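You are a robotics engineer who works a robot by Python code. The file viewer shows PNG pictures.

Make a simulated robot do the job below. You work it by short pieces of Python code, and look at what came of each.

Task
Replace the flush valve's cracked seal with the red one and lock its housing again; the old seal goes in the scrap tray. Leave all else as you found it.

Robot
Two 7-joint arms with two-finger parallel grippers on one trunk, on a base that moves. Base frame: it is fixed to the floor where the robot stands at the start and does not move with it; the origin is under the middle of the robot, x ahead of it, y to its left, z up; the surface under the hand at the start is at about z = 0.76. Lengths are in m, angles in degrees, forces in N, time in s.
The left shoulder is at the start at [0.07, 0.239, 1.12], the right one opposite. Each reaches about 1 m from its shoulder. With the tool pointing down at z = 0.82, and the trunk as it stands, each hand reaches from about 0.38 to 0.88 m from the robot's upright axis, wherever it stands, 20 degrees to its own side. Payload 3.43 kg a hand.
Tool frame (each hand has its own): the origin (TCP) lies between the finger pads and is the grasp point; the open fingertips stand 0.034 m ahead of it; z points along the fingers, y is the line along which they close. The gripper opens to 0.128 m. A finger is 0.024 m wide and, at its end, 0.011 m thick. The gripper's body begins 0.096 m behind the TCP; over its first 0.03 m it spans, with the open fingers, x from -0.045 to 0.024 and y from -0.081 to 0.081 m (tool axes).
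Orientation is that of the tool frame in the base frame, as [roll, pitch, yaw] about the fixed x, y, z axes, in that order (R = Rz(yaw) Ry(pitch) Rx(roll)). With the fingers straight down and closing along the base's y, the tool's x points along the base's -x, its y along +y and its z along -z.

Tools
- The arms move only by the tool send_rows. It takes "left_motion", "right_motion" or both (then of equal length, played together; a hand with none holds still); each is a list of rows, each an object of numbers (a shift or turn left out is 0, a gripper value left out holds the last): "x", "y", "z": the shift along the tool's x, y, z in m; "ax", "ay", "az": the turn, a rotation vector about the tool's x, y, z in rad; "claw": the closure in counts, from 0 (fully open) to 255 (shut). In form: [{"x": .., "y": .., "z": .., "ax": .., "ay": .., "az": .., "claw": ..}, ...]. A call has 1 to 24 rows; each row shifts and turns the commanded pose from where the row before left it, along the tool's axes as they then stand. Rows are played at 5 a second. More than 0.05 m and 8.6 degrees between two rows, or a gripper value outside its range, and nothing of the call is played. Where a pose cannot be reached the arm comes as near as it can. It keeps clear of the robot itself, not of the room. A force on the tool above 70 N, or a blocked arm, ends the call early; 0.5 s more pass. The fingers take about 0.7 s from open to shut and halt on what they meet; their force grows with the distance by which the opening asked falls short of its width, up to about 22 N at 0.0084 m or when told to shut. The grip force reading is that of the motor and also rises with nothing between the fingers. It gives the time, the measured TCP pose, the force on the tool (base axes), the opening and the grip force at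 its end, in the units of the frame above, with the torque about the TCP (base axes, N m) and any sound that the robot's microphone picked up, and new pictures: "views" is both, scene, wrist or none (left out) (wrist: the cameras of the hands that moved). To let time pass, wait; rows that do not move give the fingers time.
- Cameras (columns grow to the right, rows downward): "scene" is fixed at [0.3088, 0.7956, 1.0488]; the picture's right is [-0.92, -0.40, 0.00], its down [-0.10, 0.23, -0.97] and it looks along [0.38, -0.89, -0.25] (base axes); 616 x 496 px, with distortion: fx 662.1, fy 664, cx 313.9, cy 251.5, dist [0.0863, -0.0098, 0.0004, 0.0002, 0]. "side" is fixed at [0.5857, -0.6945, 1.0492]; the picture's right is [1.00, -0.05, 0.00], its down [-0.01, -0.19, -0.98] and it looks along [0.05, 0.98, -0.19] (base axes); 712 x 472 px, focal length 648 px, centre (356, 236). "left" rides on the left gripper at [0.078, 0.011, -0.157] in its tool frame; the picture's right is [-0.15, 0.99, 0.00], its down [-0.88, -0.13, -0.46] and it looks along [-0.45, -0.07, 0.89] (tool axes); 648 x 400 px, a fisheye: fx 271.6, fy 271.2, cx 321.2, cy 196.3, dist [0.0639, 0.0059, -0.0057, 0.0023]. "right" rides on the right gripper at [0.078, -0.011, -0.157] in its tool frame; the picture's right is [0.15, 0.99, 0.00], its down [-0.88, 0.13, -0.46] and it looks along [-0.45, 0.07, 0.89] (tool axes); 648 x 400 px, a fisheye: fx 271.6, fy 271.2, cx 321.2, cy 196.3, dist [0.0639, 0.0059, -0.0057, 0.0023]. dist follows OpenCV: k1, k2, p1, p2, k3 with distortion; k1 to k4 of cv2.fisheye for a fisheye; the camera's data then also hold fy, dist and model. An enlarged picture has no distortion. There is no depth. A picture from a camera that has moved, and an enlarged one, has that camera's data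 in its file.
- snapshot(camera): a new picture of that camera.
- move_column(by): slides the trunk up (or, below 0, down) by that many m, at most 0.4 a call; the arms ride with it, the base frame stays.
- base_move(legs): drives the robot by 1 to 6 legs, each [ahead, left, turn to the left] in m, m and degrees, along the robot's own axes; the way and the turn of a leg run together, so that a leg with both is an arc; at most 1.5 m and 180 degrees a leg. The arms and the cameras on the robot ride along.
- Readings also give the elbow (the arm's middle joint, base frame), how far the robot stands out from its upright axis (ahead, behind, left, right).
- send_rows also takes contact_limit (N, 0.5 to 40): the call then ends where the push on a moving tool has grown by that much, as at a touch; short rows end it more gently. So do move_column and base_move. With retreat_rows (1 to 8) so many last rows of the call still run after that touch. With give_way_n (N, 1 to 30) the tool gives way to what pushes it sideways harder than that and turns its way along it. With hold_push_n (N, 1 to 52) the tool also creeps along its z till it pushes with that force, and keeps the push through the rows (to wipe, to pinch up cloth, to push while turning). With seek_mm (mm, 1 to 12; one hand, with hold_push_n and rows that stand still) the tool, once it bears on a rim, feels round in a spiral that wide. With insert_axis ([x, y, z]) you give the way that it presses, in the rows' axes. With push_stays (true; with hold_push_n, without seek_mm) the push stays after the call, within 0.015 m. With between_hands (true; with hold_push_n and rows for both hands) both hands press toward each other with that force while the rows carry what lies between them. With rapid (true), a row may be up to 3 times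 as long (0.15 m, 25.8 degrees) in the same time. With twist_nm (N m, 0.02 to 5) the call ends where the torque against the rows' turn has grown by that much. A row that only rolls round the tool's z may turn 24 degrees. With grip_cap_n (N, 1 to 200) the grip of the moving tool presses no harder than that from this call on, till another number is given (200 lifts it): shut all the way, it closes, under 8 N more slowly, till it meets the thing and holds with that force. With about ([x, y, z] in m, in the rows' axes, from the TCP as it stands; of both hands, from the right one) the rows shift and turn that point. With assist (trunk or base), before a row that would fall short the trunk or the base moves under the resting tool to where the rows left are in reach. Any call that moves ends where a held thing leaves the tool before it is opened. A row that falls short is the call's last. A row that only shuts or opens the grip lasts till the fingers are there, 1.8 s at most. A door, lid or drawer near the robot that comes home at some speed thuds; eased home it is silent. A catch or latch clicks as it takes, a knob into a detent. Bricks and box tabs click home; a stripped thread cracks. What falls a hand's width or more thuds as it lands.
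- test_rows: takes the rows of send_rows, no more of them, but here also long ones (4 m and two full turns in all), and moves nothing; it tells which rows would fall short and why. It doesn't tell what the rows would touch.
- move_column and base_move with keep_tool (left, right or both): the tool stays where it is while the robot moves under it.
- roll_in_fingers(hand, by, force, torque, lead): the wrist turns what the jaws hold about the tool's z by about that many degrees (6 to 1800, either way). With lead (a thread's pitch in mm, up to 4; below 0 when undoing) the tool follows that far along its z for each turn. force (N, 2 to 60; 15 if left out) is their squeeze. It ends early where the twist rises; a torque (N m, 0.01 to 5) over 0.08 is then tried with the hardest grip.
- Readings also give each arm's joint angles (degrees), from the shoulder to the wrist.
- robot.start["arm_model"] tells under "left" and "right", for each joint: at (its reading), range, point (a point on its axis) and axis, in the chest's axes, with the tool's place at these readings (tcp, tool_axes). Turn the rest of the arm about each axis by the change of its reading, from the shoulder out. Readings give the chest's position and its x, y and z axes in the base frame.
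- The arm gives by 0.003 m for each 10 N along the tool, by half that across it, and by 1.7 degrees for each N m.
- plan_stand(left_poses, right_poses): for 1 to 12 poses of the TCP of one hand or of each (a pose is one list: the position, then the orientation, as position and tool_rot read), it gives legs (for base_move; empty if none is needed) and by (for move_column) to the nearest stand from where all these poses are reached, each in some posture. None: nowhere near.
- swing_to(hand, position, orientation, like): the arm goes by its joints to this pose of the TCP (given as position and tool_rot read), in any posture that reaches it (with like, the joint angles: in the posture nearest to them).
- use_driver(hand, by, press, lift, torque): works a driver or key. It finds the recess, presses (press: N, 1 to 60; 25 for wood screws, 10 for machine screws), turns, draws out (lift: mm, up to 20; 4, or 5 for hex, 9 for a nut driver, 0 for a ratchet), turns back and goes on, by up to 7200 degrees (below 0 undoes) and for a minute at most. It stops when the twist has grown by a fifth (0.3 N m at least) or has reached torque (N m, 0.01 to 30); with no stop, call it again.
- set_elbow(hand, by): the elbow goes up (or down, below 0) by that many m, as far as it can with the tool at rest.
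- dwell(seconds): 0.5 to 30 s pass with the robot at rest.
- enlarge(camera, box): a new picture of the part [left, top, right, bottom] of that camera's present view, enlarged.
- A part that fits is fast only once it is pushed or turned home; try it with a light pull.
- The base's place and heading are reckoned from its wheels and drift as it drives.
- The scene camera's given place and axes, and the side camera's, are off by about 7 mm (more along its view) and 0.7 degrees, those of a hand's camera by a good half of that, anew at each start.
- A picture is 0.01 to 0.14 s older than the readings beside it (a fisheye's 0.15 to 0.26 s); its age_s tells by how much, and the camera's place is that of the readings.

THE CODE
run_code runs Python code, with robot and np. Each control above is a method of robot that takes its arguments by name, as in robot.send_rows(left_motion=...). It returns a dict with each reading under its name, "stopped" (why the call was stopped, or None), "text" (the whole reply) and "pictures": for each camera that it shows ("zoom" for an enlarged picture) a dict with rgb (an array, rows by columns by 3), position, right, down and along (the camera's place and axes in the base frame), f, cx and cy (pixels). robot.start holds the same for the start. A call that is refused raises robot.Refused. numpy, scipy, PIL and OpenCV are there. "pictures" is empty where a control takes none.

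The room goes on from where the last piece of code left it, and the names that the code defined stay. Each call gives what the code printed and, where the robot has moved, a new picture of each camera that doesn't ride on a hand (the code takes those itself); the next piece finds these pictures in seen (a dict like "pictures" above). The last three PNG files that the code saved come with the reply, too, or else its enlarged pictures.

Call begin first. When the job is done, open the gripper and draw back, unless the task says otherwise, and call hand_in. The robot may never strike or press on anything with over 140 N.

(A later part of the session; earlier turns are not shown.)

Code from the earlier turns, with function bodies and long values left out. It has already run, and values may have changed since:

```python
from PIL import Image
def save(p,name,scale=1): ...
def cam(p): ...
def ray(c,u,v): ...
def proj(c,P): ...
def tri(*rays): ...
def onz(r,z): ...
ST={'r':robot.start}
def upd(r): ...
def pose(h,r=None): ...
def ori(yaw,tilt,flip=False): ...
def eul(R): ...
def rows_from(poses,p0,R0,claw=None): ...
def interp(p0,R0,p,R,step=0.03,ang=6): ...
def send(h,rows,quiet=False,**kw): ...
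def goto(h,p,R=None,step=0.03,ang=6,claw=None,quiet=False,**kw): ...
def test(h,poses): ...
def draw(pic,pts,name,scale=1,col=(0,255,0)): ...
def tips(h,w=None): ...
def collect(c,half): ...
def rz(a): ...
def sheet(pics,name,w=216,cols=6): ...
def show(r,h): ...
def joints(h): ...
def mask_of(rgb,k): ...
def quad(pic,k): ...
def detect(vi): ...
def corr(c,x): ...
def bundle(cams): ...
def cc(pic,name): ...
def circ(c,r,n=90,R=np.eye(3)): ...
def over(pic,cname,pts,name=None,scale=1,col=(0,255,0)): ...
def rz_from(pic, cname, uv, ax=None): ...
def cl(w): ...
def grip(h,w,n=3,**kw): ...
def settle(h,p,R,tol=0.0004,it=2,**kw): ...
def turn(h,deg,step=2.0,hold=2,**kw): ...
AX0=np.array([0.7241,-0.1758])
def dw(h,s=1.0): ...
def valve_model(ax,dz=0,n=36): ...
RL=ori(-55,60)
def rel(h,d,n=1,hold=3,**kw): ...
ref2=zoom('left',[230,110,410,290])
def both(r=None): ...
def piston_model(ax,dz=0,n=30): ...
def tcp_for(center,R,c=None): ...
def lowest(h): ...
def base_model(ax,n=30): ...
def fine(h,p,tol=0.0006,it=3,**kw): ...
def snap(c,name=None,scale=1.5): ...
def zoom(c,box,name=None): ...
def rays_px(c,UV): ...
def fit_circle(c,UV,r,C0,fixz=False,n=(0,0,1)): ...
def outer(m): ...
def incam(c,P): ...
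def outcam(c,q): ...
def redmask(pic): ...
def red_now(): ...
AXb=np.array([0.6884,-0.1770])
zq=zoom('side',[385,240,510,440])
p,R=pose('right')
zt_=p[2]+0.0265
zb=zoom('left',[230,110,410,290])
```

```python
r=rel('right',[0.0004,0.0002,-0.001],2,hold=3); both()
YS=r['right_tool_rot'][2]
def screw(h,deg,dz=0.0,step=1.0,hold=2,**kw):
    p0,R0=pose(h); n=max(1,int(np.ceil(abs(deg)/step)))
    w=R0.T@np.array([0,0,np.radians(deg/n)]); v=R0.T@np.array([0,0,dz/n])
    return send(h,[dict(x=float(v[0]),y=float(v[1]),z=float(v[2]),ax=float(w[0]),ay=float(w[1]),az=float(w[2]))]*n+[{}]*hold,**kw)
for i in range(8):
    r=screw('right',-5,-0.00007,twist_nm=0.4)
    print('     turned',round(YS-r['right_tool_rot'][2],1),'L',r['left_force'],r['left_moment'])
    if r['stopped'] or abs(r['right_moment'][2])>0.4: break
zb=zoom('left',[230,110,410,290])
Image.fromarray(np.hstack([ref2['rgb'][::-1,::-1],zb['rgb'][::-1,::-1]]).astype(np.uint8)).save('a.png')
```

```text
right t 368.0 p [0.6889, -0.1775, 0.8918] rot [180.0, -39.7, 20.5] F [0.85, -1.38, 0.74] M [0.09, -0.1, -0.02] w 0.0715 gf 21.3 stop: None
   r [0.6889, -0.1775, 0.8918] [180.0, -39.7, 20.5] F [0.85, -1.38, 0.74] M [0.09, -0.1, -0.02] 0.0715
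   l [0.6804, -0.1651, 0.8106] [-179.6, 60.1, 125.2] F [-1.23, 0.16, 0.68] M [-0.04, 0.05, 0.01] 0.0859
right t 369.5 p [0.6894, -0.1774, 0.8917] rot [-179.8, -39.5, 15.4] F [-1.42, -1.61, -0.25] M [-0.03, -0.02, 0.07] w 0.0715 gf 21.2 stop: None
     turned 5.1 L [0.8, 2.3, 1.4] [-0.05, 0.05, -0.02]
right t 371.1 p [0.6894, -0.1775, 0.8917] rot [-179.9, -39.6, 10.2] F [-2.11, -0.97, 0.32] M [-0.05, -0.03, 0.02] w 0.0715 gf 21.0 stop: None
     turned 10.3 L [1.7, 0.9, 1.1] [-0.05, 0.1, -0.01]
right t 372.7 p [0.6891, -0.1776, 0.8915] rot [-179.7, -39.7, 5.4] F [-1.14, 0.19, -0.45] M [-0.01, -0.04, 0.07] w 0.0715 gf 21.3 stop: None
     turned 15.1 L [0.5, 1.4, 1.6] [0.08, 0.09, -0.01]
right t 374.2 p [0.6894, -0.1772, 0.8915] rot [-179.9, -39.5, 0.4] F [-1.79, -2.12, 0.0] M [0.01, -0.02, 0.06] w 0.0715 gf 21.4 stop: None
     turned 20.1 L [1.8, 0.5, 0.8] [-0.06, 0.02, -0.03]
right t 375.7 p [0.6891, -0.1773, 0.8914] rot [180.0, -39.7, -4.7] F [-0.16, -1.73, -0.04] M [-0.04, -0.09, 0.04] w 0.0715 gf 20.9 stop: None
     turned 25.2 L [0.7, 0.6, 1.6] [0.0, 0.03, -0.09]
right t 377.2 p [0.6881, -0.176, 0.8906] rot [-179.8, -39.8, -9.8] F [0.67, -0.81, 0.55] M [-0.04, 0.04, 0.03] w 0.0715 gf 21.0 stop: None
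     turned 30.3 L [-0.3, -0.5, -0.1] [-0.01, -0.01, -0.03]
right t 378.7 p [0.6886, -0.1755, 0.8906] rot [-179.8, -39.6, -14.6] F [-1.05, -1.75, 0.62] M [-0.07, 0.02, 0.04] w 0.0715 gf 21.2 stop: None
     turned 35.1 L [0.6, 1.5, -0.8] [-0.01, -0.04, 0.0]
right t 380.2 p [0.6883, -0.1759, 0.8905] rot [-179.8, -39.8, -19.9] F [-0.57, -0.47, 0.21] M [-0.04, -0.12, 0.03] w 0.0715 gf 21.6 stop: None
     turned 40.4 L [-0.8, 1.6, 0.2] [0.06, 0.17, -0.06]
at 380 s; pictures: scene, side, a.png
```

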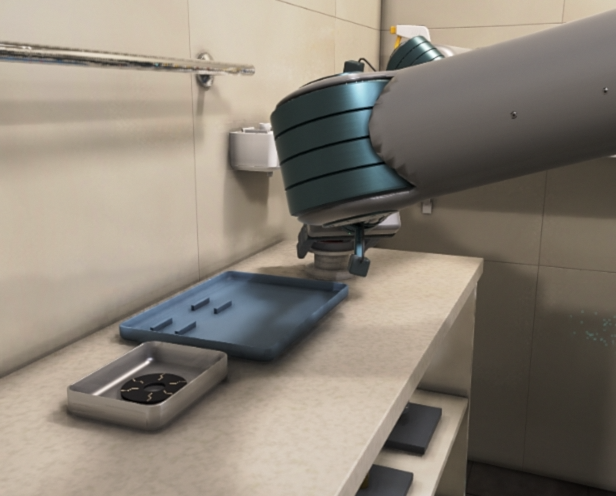

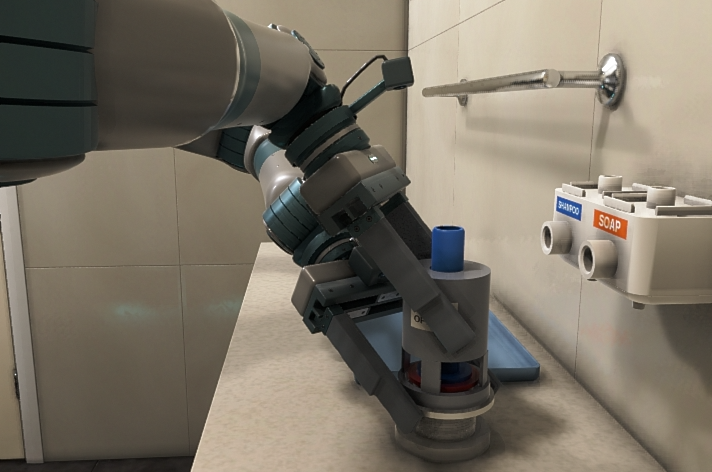

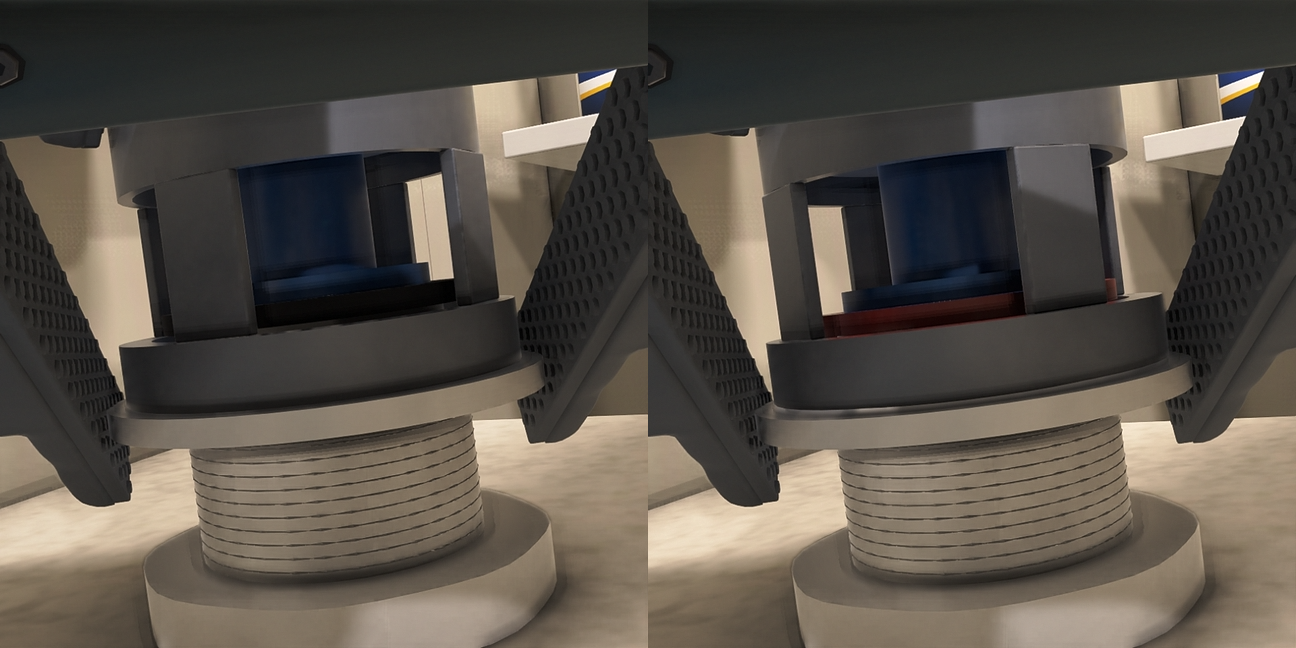

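```python
T1=YS-ST['r']['right_tool_rot'][2]
r=grip('right',0.086)
r=turn('right',62,step=4); both()
r=send('right',[{'claw':255}]+[{}]*5,grip_cap_n=7); both()
r=send('right',[{'claw':255}]+[{}]*3,grip_cap_n=200)
YS2=r['right_tool_rot'][2]
for i in range(11):
    r=screw('right',-4,-0.00006,twist_nm=0.3)
    print('     turned',round(T1+YS2-r['right_tool_rot'][2],1),'L',r['left_force'],r['left_moment'])
    if r['stopped'] or abs(r['right_moment'][2])>0.42: break
zb=zoom('left',[230,110,410,290])
Image.fromarray(np.hstack([ref2['rgb'][::-1,::-1],zb['rgb'][::-1,::-1]]).astype(np.uint8)).save('a.png')
```

```text
right t 381.4 p [0.6886, -0.1774, 0.8902] rot [-179.7, -39.7, -19.9] F [0.18, -0.08, 0.0] M [-0.02, 0.01, -0.01] w 0.0855 gf 0.1 stop: None
right t 385.1 p [0.689, -0.1769, 0.891] rot [-179.5, -39.4, 41.8] F [0.38, 0.25, -0.05] M [0.01, -0.03, -0.03] w 0.0855 gf 0.1 stop: None
   r [0.689, -0.1769, 0.891] [-179.5, -39.4, 41.8] F [0.38, 0.25, -0.05] M [0.01, -0.03, -0.03] 0.0855
   l [0.6805, -0.1654, 0.8105] [-179.7, 60.1, 125.0] F [-0.1, 0.18, 0.76] M [0.08, -0.09, 0.0] 0.0859
right t 387.5 p [0.689, -0.1771, 0.8906] rot [-179.5, -39.7, 41.7] F [0.58, 0.38, 0.36] M [-0.01, -0.02, -0.03] w 0.0729 gf 6.4 stop: None
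   r [0.689, -0.1771, 0.8906] [-179.5, -39.7, 41.7] F [0.58, 0.38, 0.36] M [-0.01, -0.02, -0.03] 0.0729
   l [0.6803, -0.1654, 0.8105] [-179.9, 60.0, 125.1] F [-0.5, 0.0, 0.86] M [0.02, -0.02, -0.01] 0.0859
right t 388.4 p [0.6889, -0.1772, 0.8906] rot [-179.4, -39.8, 41.7] F [1.14, 1.39, 1.07] M [-0.06, 0.0, 0.0] w 0.0728 gf 21.4 stop: None
right t 389.7 p [0.689, -0.1771, 0.8906] rot [-179.5, -39.6, 38.2] F [2.3, -0.13, 0.93] M [-0.05, -0.04, 0.07] w 0.0728 gf 21.7 stop: None
     turned 43.9 L [-1.6, 0.0, 1.0] [0.0, -0.04, -0.08]
right t 391.0 p [0.689, -0.1768, 0.8905] rot [-179.5, -39.7, 34.2] F [0.56, -0.9, 0.7] M [-0.02, -0.01, 0.05] w 0.0728 gf 21.2 stop: None
     turned 47.9 L [-0.9, -0.4, 0.3] [0.0, -0.01, -0.01]
right t 392.3 p [0.6889, -0.1773, 0.8899] rot [-179.5, -39.8, 30.2] F [1.72, -0.19, 0.53] M [-0.05, 0.0, 0.04] w 0.0728 gf 21.6 stop: None
     turned 51.9 L [-1.9, 0.8, 0.0] [-0.01, -0.06, -0.04]
right t 393.6 p [0.6889, -0.1773, 0.8899] rot [-179.6, -39.7, 26.2] F [1.24, -0.72, 0.34] M [0.02, -0.06, 0.06] w 0.0728 gf 21.5 stop: None
     turned 55.9 L [-1.3, 1.6, 0.3] [-0.01, -0.05, -0.09]
right t 395.0 p [0.6889, -0.1772, 0.8898] rot [-179.5, -39.6, 22.1] F [1.8, -1.07, 0.11] M [0.01, 0.01, 0.05] w 0.0728 gf 21.4 stop: None
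     turned 60.0 L [-0.5, 0.0, 0.7] [-0.08, -0.07, -0.09]
right t 396.3 p [0.6889, -0.1773, 0.8898] rot [-179.5, -39.8, 18.2] F [1.74, -0.61, -0.12] M [-0.03, -0.03, 0.11] w 0.0728 gf 21.5 stop: None
     turned 63.9 L [-1.1, 0.2, 1.5] [0.03, -0.02, -0.1]
right t 397.6 p [0.6888, -0.1775, 0.8897] rot [-179.5, -39.8, 14.1] F [0.96, -0.04, 0.05] M [0.0, -0.09, 0.19] w 0.0728 gf 21.2 stop: None
     turned 68.0 L [-2.1, 0.9, 1.1] [-0.1, 0.0, -0.19]
right t 398.9 p [0.689, -0.1772, 0.8896] rot [-179.6, -39.7, 10.1] F [0.62, -0.95, 0.13] M [0.02, -0.08, 0.2] w 0.0728 gf 21.3 stop: None
     turned 72.0 L [-0.4, 0.0, 1.7] [-0.03, -0.08, -0.28]
right t 400.2 p [0.6888, -0.1773, 0.8896] rot [-179.5, -39.7, 6.5] F [0.44, -0.53, 0.08] M [-0.05, -0.08, 0.35] w 0.0728 gf 21.1 stop: None
     turned 75.6 L [-0.7, 0.5, 1.0] [-0.04, -0.03, -0.32]
right t 401.6 p [0.6888, -0.1773, 0.8895] rot [-179.5, -39.7, 2.6] F [0.35, -0.81, -0.14] M [-0.02, -0.1, 0.36] w 0.0728 gf 21.8 stop: None
     turned 79.5 L [-1.4, -0.1, 0.2] [-0.01, 0.1, -0.38]
right t 403.3 p [0.6889, -0.1774, 0.8894] rot [-179.4, -39.8, -1.5] F [0.12, -0.02, -0.4] M [-0.03, -0.04, 0.44] w 0.0728 gf 21.7 stop: None
     turned 83.6 L [0.7, 0.1, 1.0] [-0.01, -0.01, -0.46]
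at 403 s; pictures: scene, side, a.png
```

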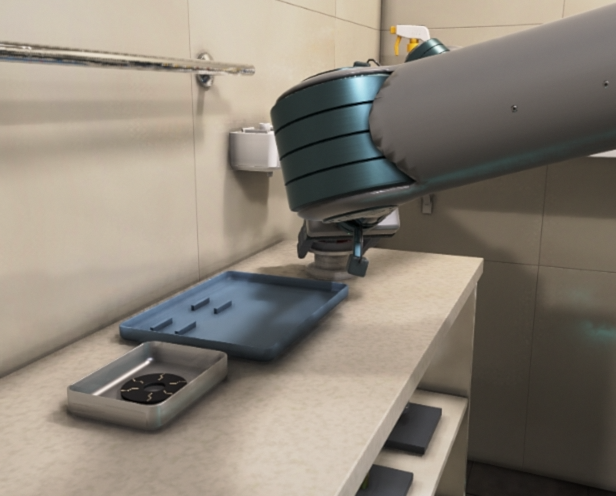

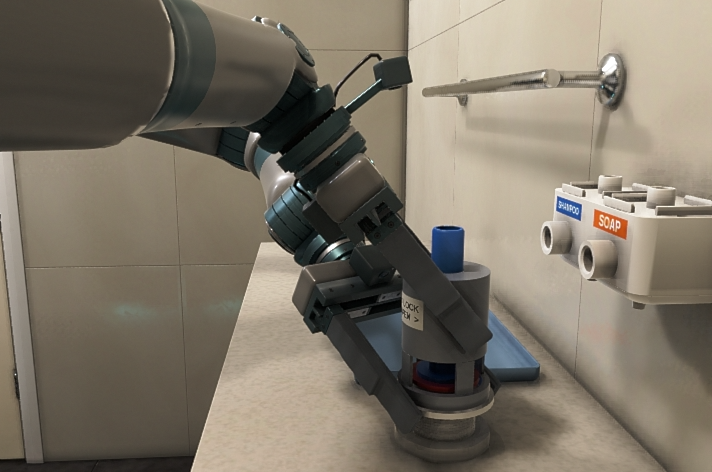

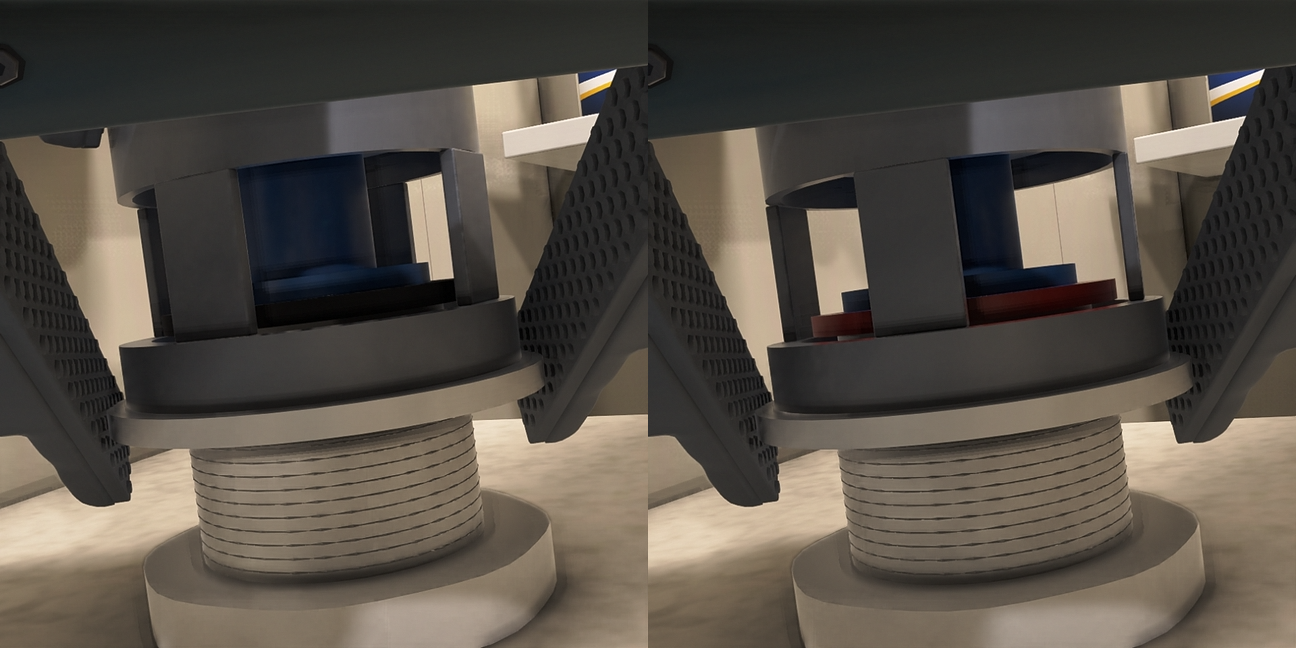

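```python
for i in range(9):
    r=screw('right',-1.5,-0.00002,step=0.5,hold=3,twist_nm=0.35)
    print('     turned',round(T1+YS2-r['right_tool_rot'][2],1),'L',r['left_tool_rot'],r['left_moment'])
    if r['stopped'] or abs(r['right_moment'][2])>0.80: break
zb=zoom('left',[230,110,410,290]); zb_lock=zb
Image.fromarray(np.hstack([ref2['rgb'][::-1,::-1],zb['rgb'][::-1,::-1]]).astype(np.uint8)).save('a.png')
```

```text
right t 404.6 p [0.6889, -0.1777, 0.8894] rot [-179.5, -39.7, -2.7] F [0.26, 0.34, 0.1] M [-0.07, -0.01, 0.43] w 0.0728 gf 21.5 stop: None
     turned 84.8 L [-179.8, 60.0, 124.2] [0.01, 0.02, -0.46]
right t 406.4 p [0.6891, -0.1774, 0.8894] rot [-179.5, -39.7, -4.2] F [-0.82, 0.46, -0.19] M [-0.01, -0.04, 0.5] w 0.0728 gf 21.4 stop: None
     turned 86.3 L [-179.6, 59.9, 124.3] [-0.04, 0.05, -0.51]
right t 407.7 p [0.6892, -0.1773, 0.8894] rot [-179.5, -39.5, -5.6] F [-0.59, -0.68, 0.12] M [-0.03, -0.05, 0.49] w 0.0728 gf 21.5 stop: None
     turned 87.7 L [-179.4, 60.0, 124.4] [0.01, 0.02, -0.49]
right t 409.0 p [0.689, -0.1773, 0.8894] rot [-179.6, -39.6, -7.2] F [-0.36, -0.37, -0.03] M [-0.09, -0.02, 0.46] w 0.0728 gf 21.8 stop: None
     turned 89.3 L [-179.4, 60.0, 124.4] [-0.01, 0.03, -0.53]
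right t 410.3 p [0.6891, -0.1774, 0.8894] rot [-179.6, -39.6, -8.7] F [-0.79, -0.18, 0.12] M [-0.07, -0.03, 0.51] w 0.0728 gf 21.2 stop: None
     turned 90.8 L [-179.6, 60.0, 124.3] [-0.03, 0.01, -0.49]
right t 412.4 p [0.689, -0.1777, 0.8894] rot [-179.5, -39.7, -9.6] F [-1.41, 0.04, -0.12] M [0.04, -0.15, 1.0] w 0.0728 gf 21.6 stop: None
     turned 91.7 L [-179.6, 59.9, 123.9] [-0.07, 0.16, -0.94]
at 412 s; pictures: scene, side, a.png
```

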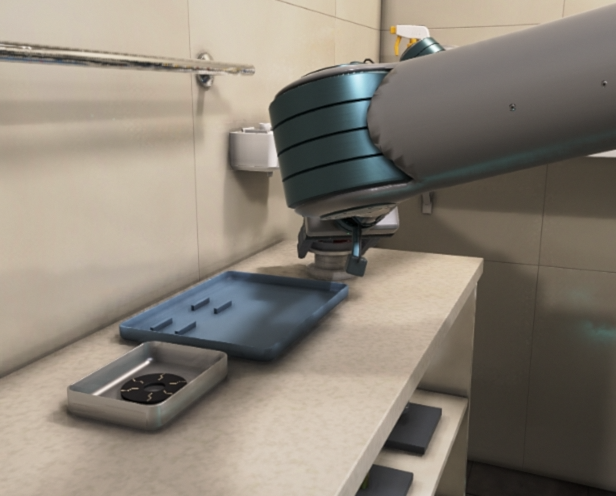

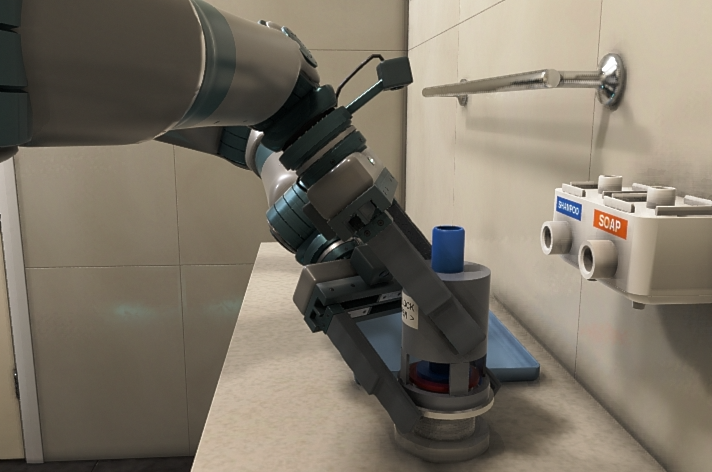

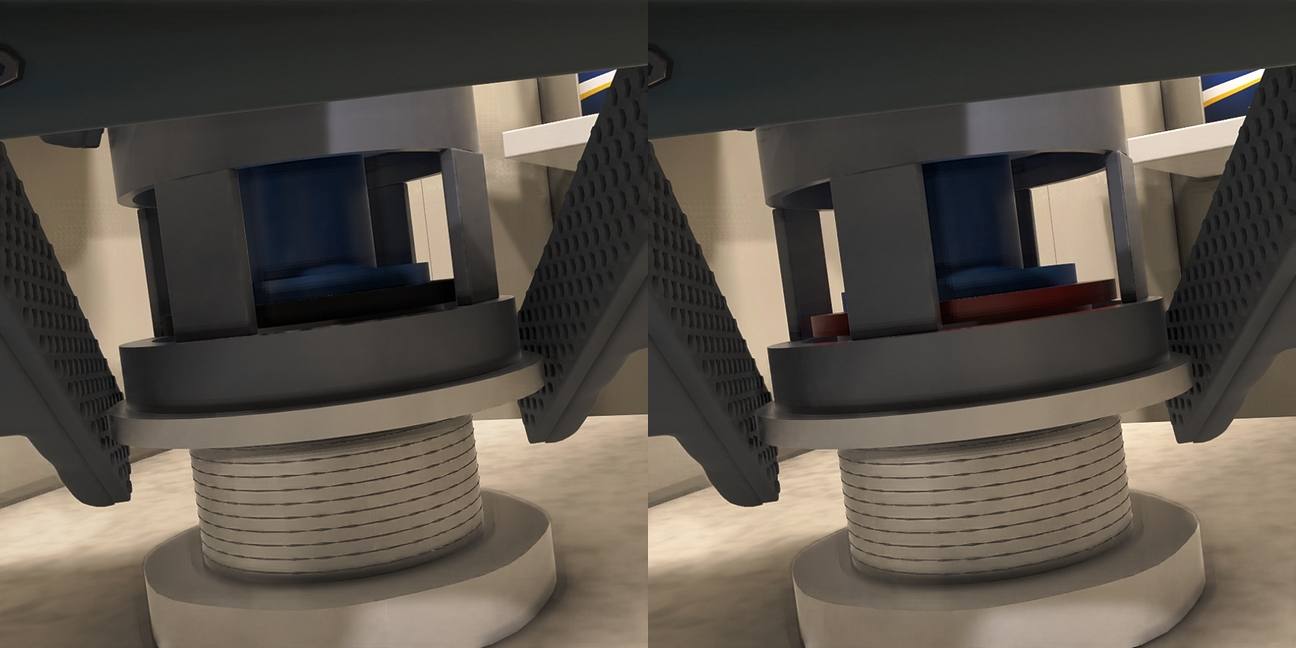

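```python
r=screw('right',2.5,0,step=0.5,hold=3); both()
r=send('left',[{'claw':cl(0.095)},{},{},{'claw':cl(0.118)},{},{}])
r=rel('left',-0.07*RL[:,2],7,hold=0)
r=rel('left',[-0.03,0.05,0.07],4,hold=0)
r=goto('left',[0.56,0.16,0.98],ori(-25,40),step=0.025); joints('left')
za=zoom('side',[370,320,520,472])
r=rel('right',[0,0,0.008],5,hold=2); r=dw('right',1.0)
zb=zoom('side',[370,320,520,472])
Image.fromarray(np.hstack([za['rgb'],zb['rgb']]).astype(np.uint8)).save('a.png')
```

```text
right t 414.1 p [0.6891, -0.1776, 0.8894] rot [-179.4, -39.7, -8.7] F [0.05, 0.72, -0.32] M [-0.01, -0.06, 0.18] w 0.0728 gf 21.2 stop: None
   r [0.6891, -0.1776, 0.8894] [-179.4, -39.7, -8.7] F [0.05, 0.72, -0.32] M [-0.01, -0.06, 0.18] 0.0728
   l [0.6804, -0.1654, 0.8106] [-179.7, 60.0, 124.7] F [-0.29, -0.69, 2.31] M [0.0, -0.03, -0.2] 0.0859
left t 416.7 p [0.6806, -0.1652, 0.8102] rot [-179.4, 60.2, 125.5] F [0.06, -0.19, 0.21] M [-0.03, 0.0, -0.03] w 0.118 gf 0.0 stop: None
left t 418.6 p [0.6453, -0.1162, 0.8459] rot [-179.4, 60.2, 125.5] F [-0.5, 0.7, -0.1] M [0.04, 0.04, -0.02] w 0.118 gf 0.1 stop: None
left t 420.0 p [0.6158, -0.0656, 0.9155] rot [-179.3, 60.3, 125.6] F [0.7, -0.8, 0.1] M [-0.02, -0.02, -0.01] w 0.118 gf 0.0 stop: None
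left t 423.3 p [0.5624, 0.159, 0.9811] rot [179.7, 40.1, 154.5] F [-0.8, 0.3, -0.5] M [0.02, 0.02, -0.01] w 0.118 gf 0.0 stop: None
left [103.2, 51.5, -96.1, 136.6, -118.0, 68.4, -112.8] elbow [0.3565, 0.5557, 1.1756]
right t 425.2 p [0.6885, -0.1772, 0.8991] rot [-179.4, -39.8, -8.9] F [-0.08, 0.0, -2.53] M [-0.02, 0.03, 0.02] w 0.0728 gf 21.1 stop: None
right t 426.2 p [0.6887, -0.1765, 0.8978] rot [-179.4, -39.7, -8.9] F [0.03, -0.16, -2.65] M [0.01, -0.03, 0.0] w 0.0728 gf 22.0 stop: None
at 426 s; pictures: scene, side, a.png
```

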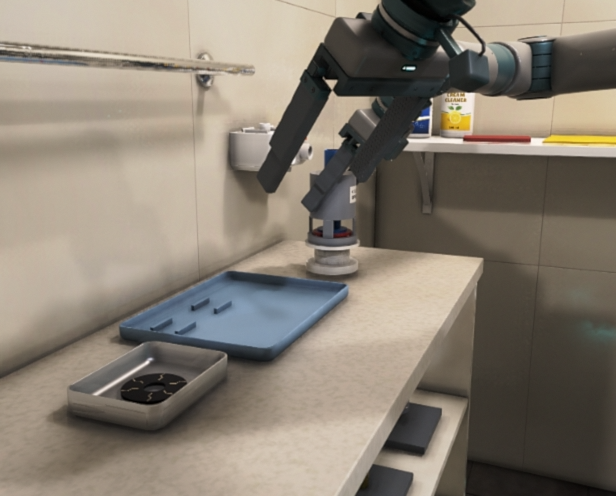

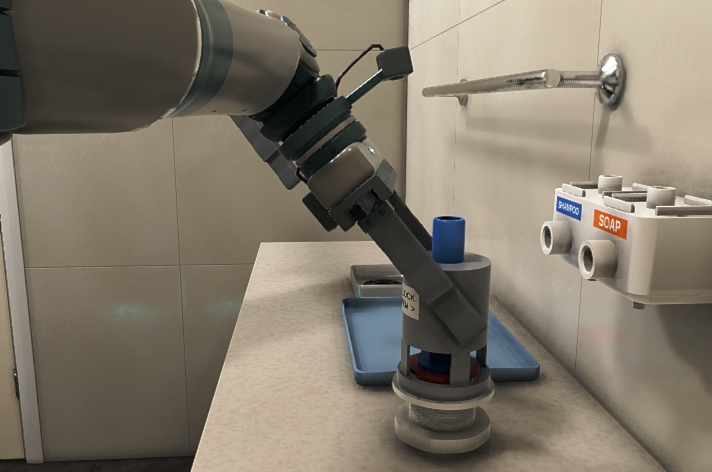

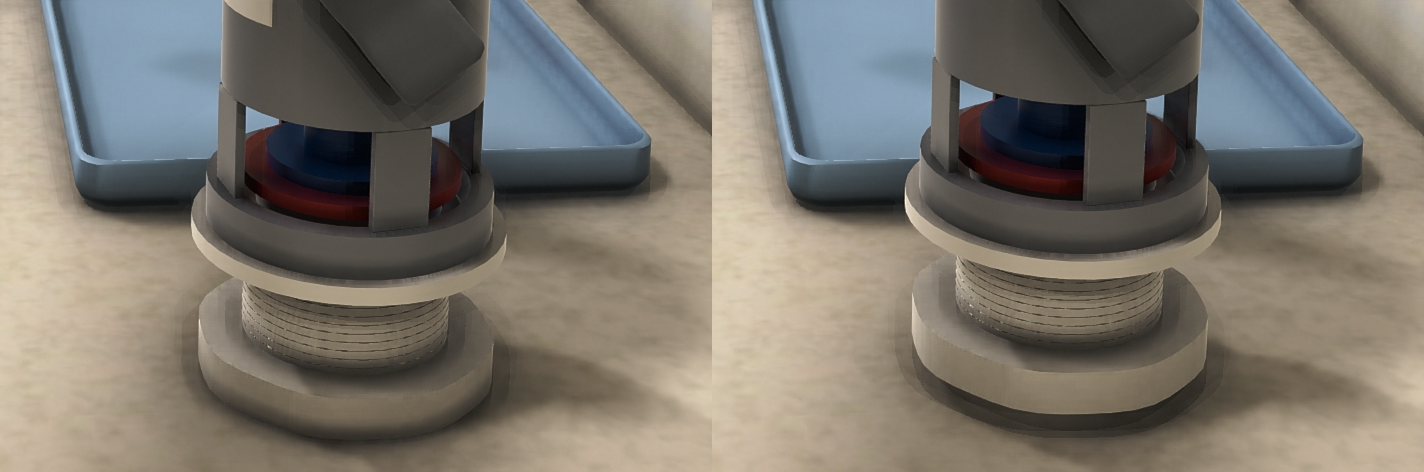

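```python
p,R=pose('right'); Rf=rz(-4)@R
r=goto('right',[AX0[0],AX0[1],0.897],Rf,step=0.006,contact_limit=4)
r=rel('right',[0,0,-0.011],16,hold=2,contact_limit=3.2); r=dw('right',0.8)
for i in range(3):
    if r['right_mean force'][2]>-0.4: break
    r=rel('right',[0,0,-0.0005]); 
zoom('side',[400,210,580,472],'a.png')
```

```text
right t 428.1 p [0.7236, -0.1761, 0.8973] rot [-179.9, -39.8, -12.3] F [0.0, 0.2, -2.3] M [-0.01, 0.02, -0.01] w 0.0728 gf 21.4 stop: None
right t 431.8 p [0.7243, -0.1756, 0.8897] rot [-179.9, -39.8, -12.4] F [0.5, 0.7, -1.6] M [0.06, -0.01, 0.03] w 0.0728 gf 21.5 stop: stopped in row 16 (right hand): the force on the tool changed by as much as was asked; the commanded pose now lies on the row's line, as far along as the tool got
   > stopped in row 16 (right hand): the force on the tool changed by as much as was asked; the commanded pose now lies on the row's line, as far along as the tool got
right t 432.6 p [0.7245, -0.1758, 0.8897] rot [-180.0, -39.8, -12.3] F [-0.01, 0.08, -2.12] M [0.03, 0.04, -0.03] w 0.0728 gf 21.3 stop: None
right t 433.5 p [0.7247, -0.1758, 0.8897] rot [-179.8, -39.9, -12.5] F [0.17, 0.08, -2.15] M [0.04, 0.01, 0.02] w 0.0728 gf 21.2 stop: None
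right t 434.4 p [0.7247, -0.1759, 0.8896] rot [-179.7, -39.9, -12.5] F [-0.04, -0.33, -0.62] M [0.08, -0.05, -0.02] w 0.0728 gf 21.3 stop: None
right t 435.3 p [0.7244, -0.1757, 0.8896] rot [-179.9, -40.0, -12.5] F [0.28, -1.32, 1.74] M [0.04, -0.04, -0.03] w 0.0728 gf 21.1 stop: None
at 435 s; pictures: scene, side, a.png
```

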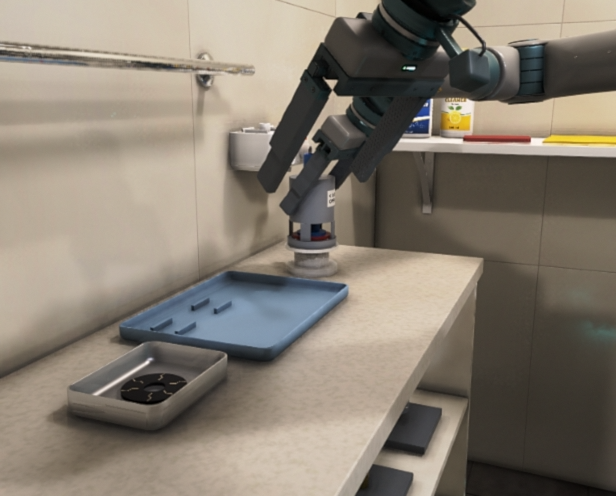

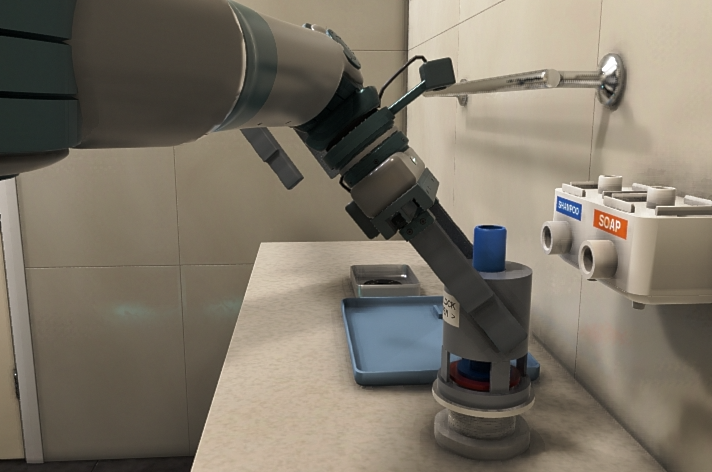

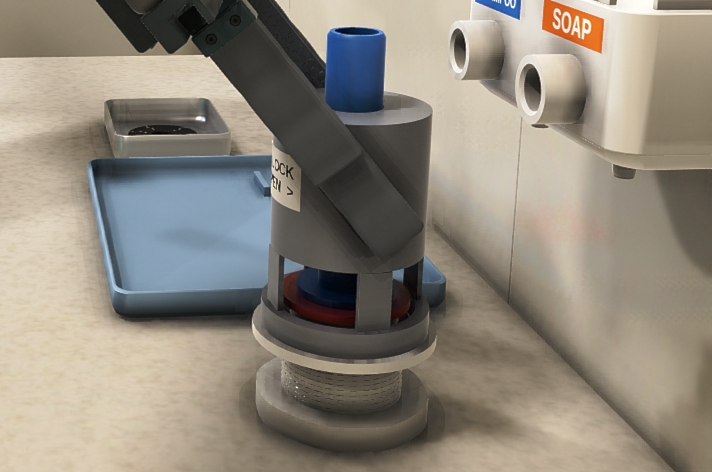

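```python
r=send('right',[{'claw':cl(0.082)},{},{},{},{'claw':cl(0.102)},{},{}])
p,R=pose('right')
r=rel('right',-0.10*R[:,2]+np.array([-0.01,0,0.005]),10,hold=1,contact_limit=5)
r=goto('right',[0.56,-0.21,1.04],ori(0,35,True),step=0.025,claw=0)
r=goto('left',[0.50,0.23,1.02],ori(-10,15),step=0.025,claw=0)
r=dw('right',2.0)
a=zoom('side',[400,210,580,472]); b=zoom('scene',[250,140,380,290])
s=snap('scene')
Image.fromarray(np.hstack([robot.start['pictures']['scene']['rgb'],s['rgb']]).astype(np.uint8)).save('a.png')
zoom('side',[420,340,550,470],'b.png')
snap('right','c.png',1.6)
```

```text
right t 438.1 p [0.7252, -0.1762, 0.8896] rot [-179.9, -39.6, -12.3] F [0.06, 0.01, -0.28] M [0.01, 0.01, -0.01] w 0.1013 gf 0.0 stop: None
right t 443.0 p [0.6535, -0.163, 0.9707] rot [-179.9, -39.7, -12.3] F [0.1, -0.3, -0.3] M [0.01, -0.02, 0.0] w 0.1013 gf 0.1 stop: None
right t 444.8 p [0.5574, -0.2082, 1.0383] rot [-179.9, -35.2, 0.0] F [-0.1, 0.9, -0.1] M [0.01, 0.0, 0.02] w 0.1275 gf 0.0 stop: None
left t 446.6 p [0.4999, 0.2307, 1.0199] rot [-180.0, 14.9, 169.9] F [-0.3, 0.1, -0.4] M [0.0, 0.05, 0.01] w 0.1282 gf 0.1 stop: None
right t 448.6 p [0.5572, -0.2094, 1.0388] rot [-179.9, -35.2, 0.0] F [-0.07, 0.12, -0.09] M [-0.04, -0.04, -0.01] w 0.1275 gf 0.0 stop: None
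at 449 s; pictures: scene, side, a.png, b.png, c.png
```

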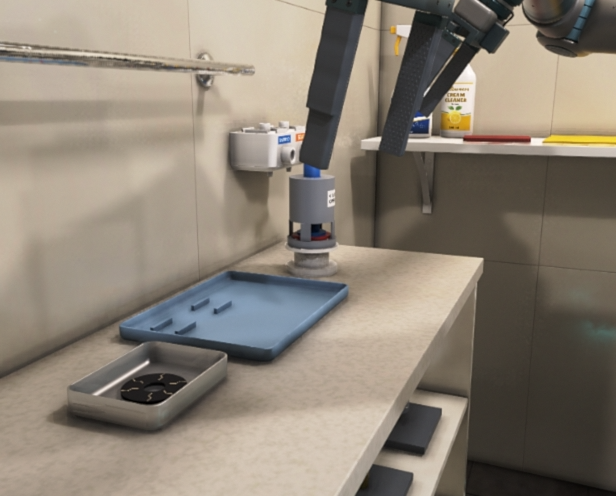

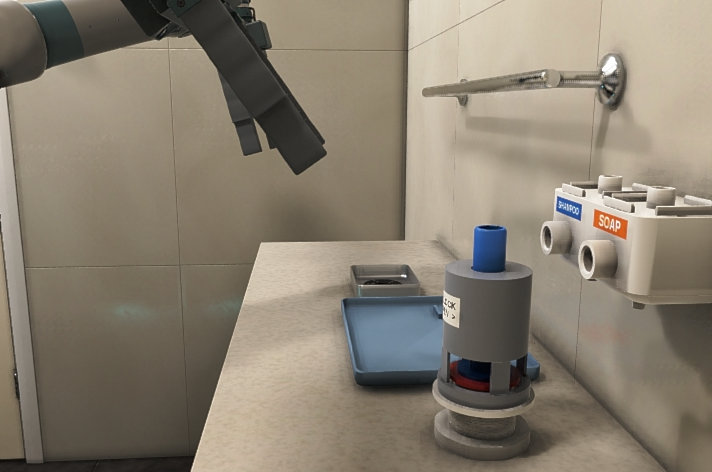

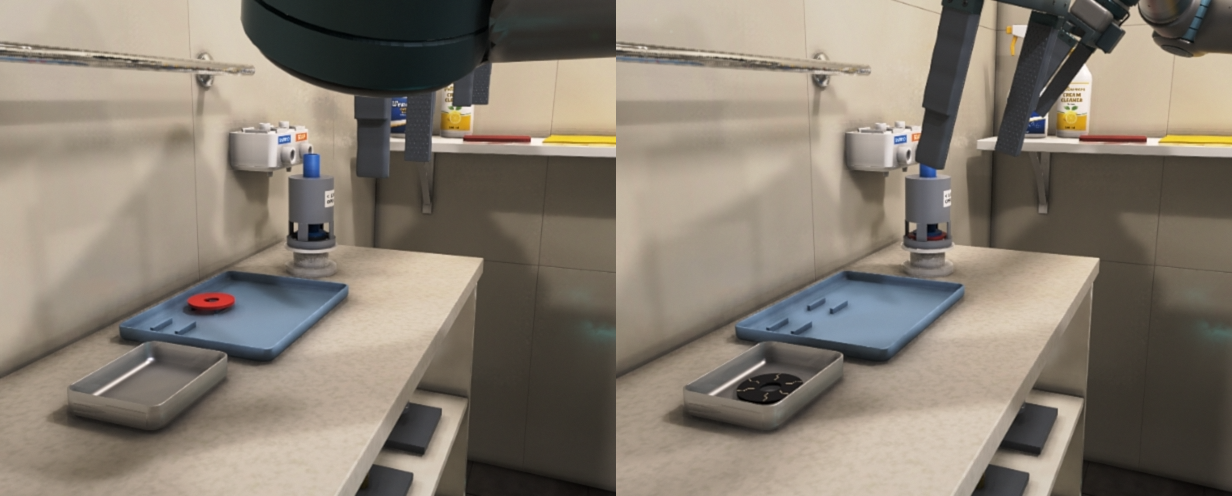

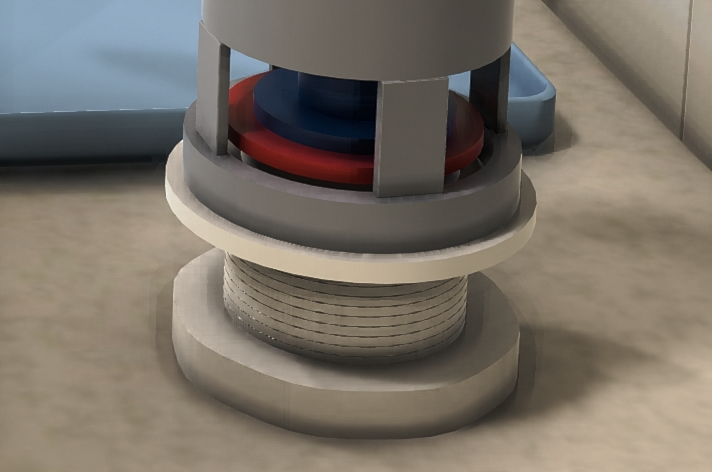

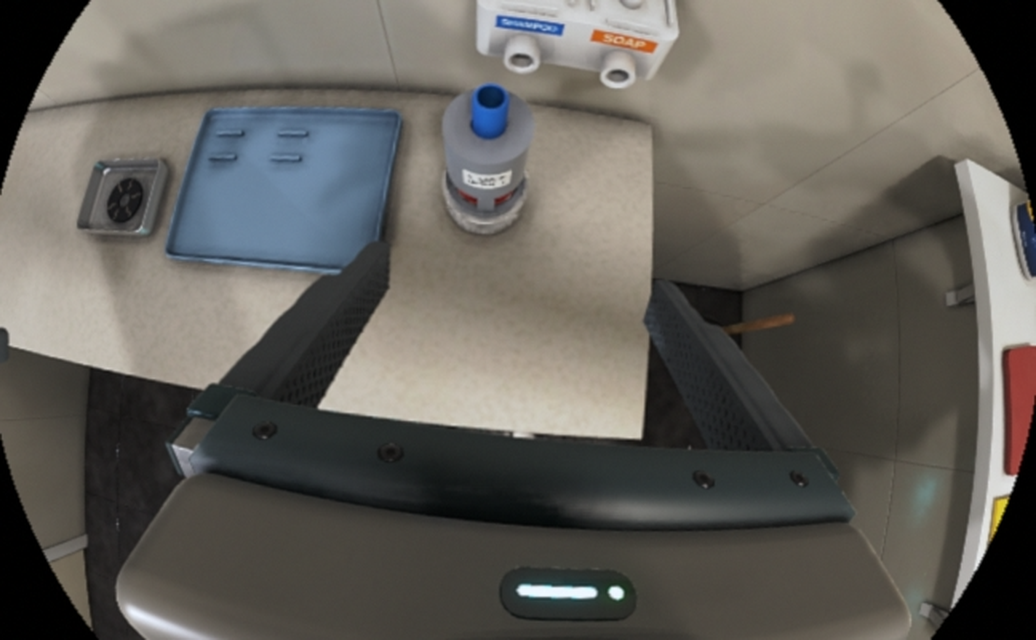

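Request:
hand_in()

```text
Handed in.
```

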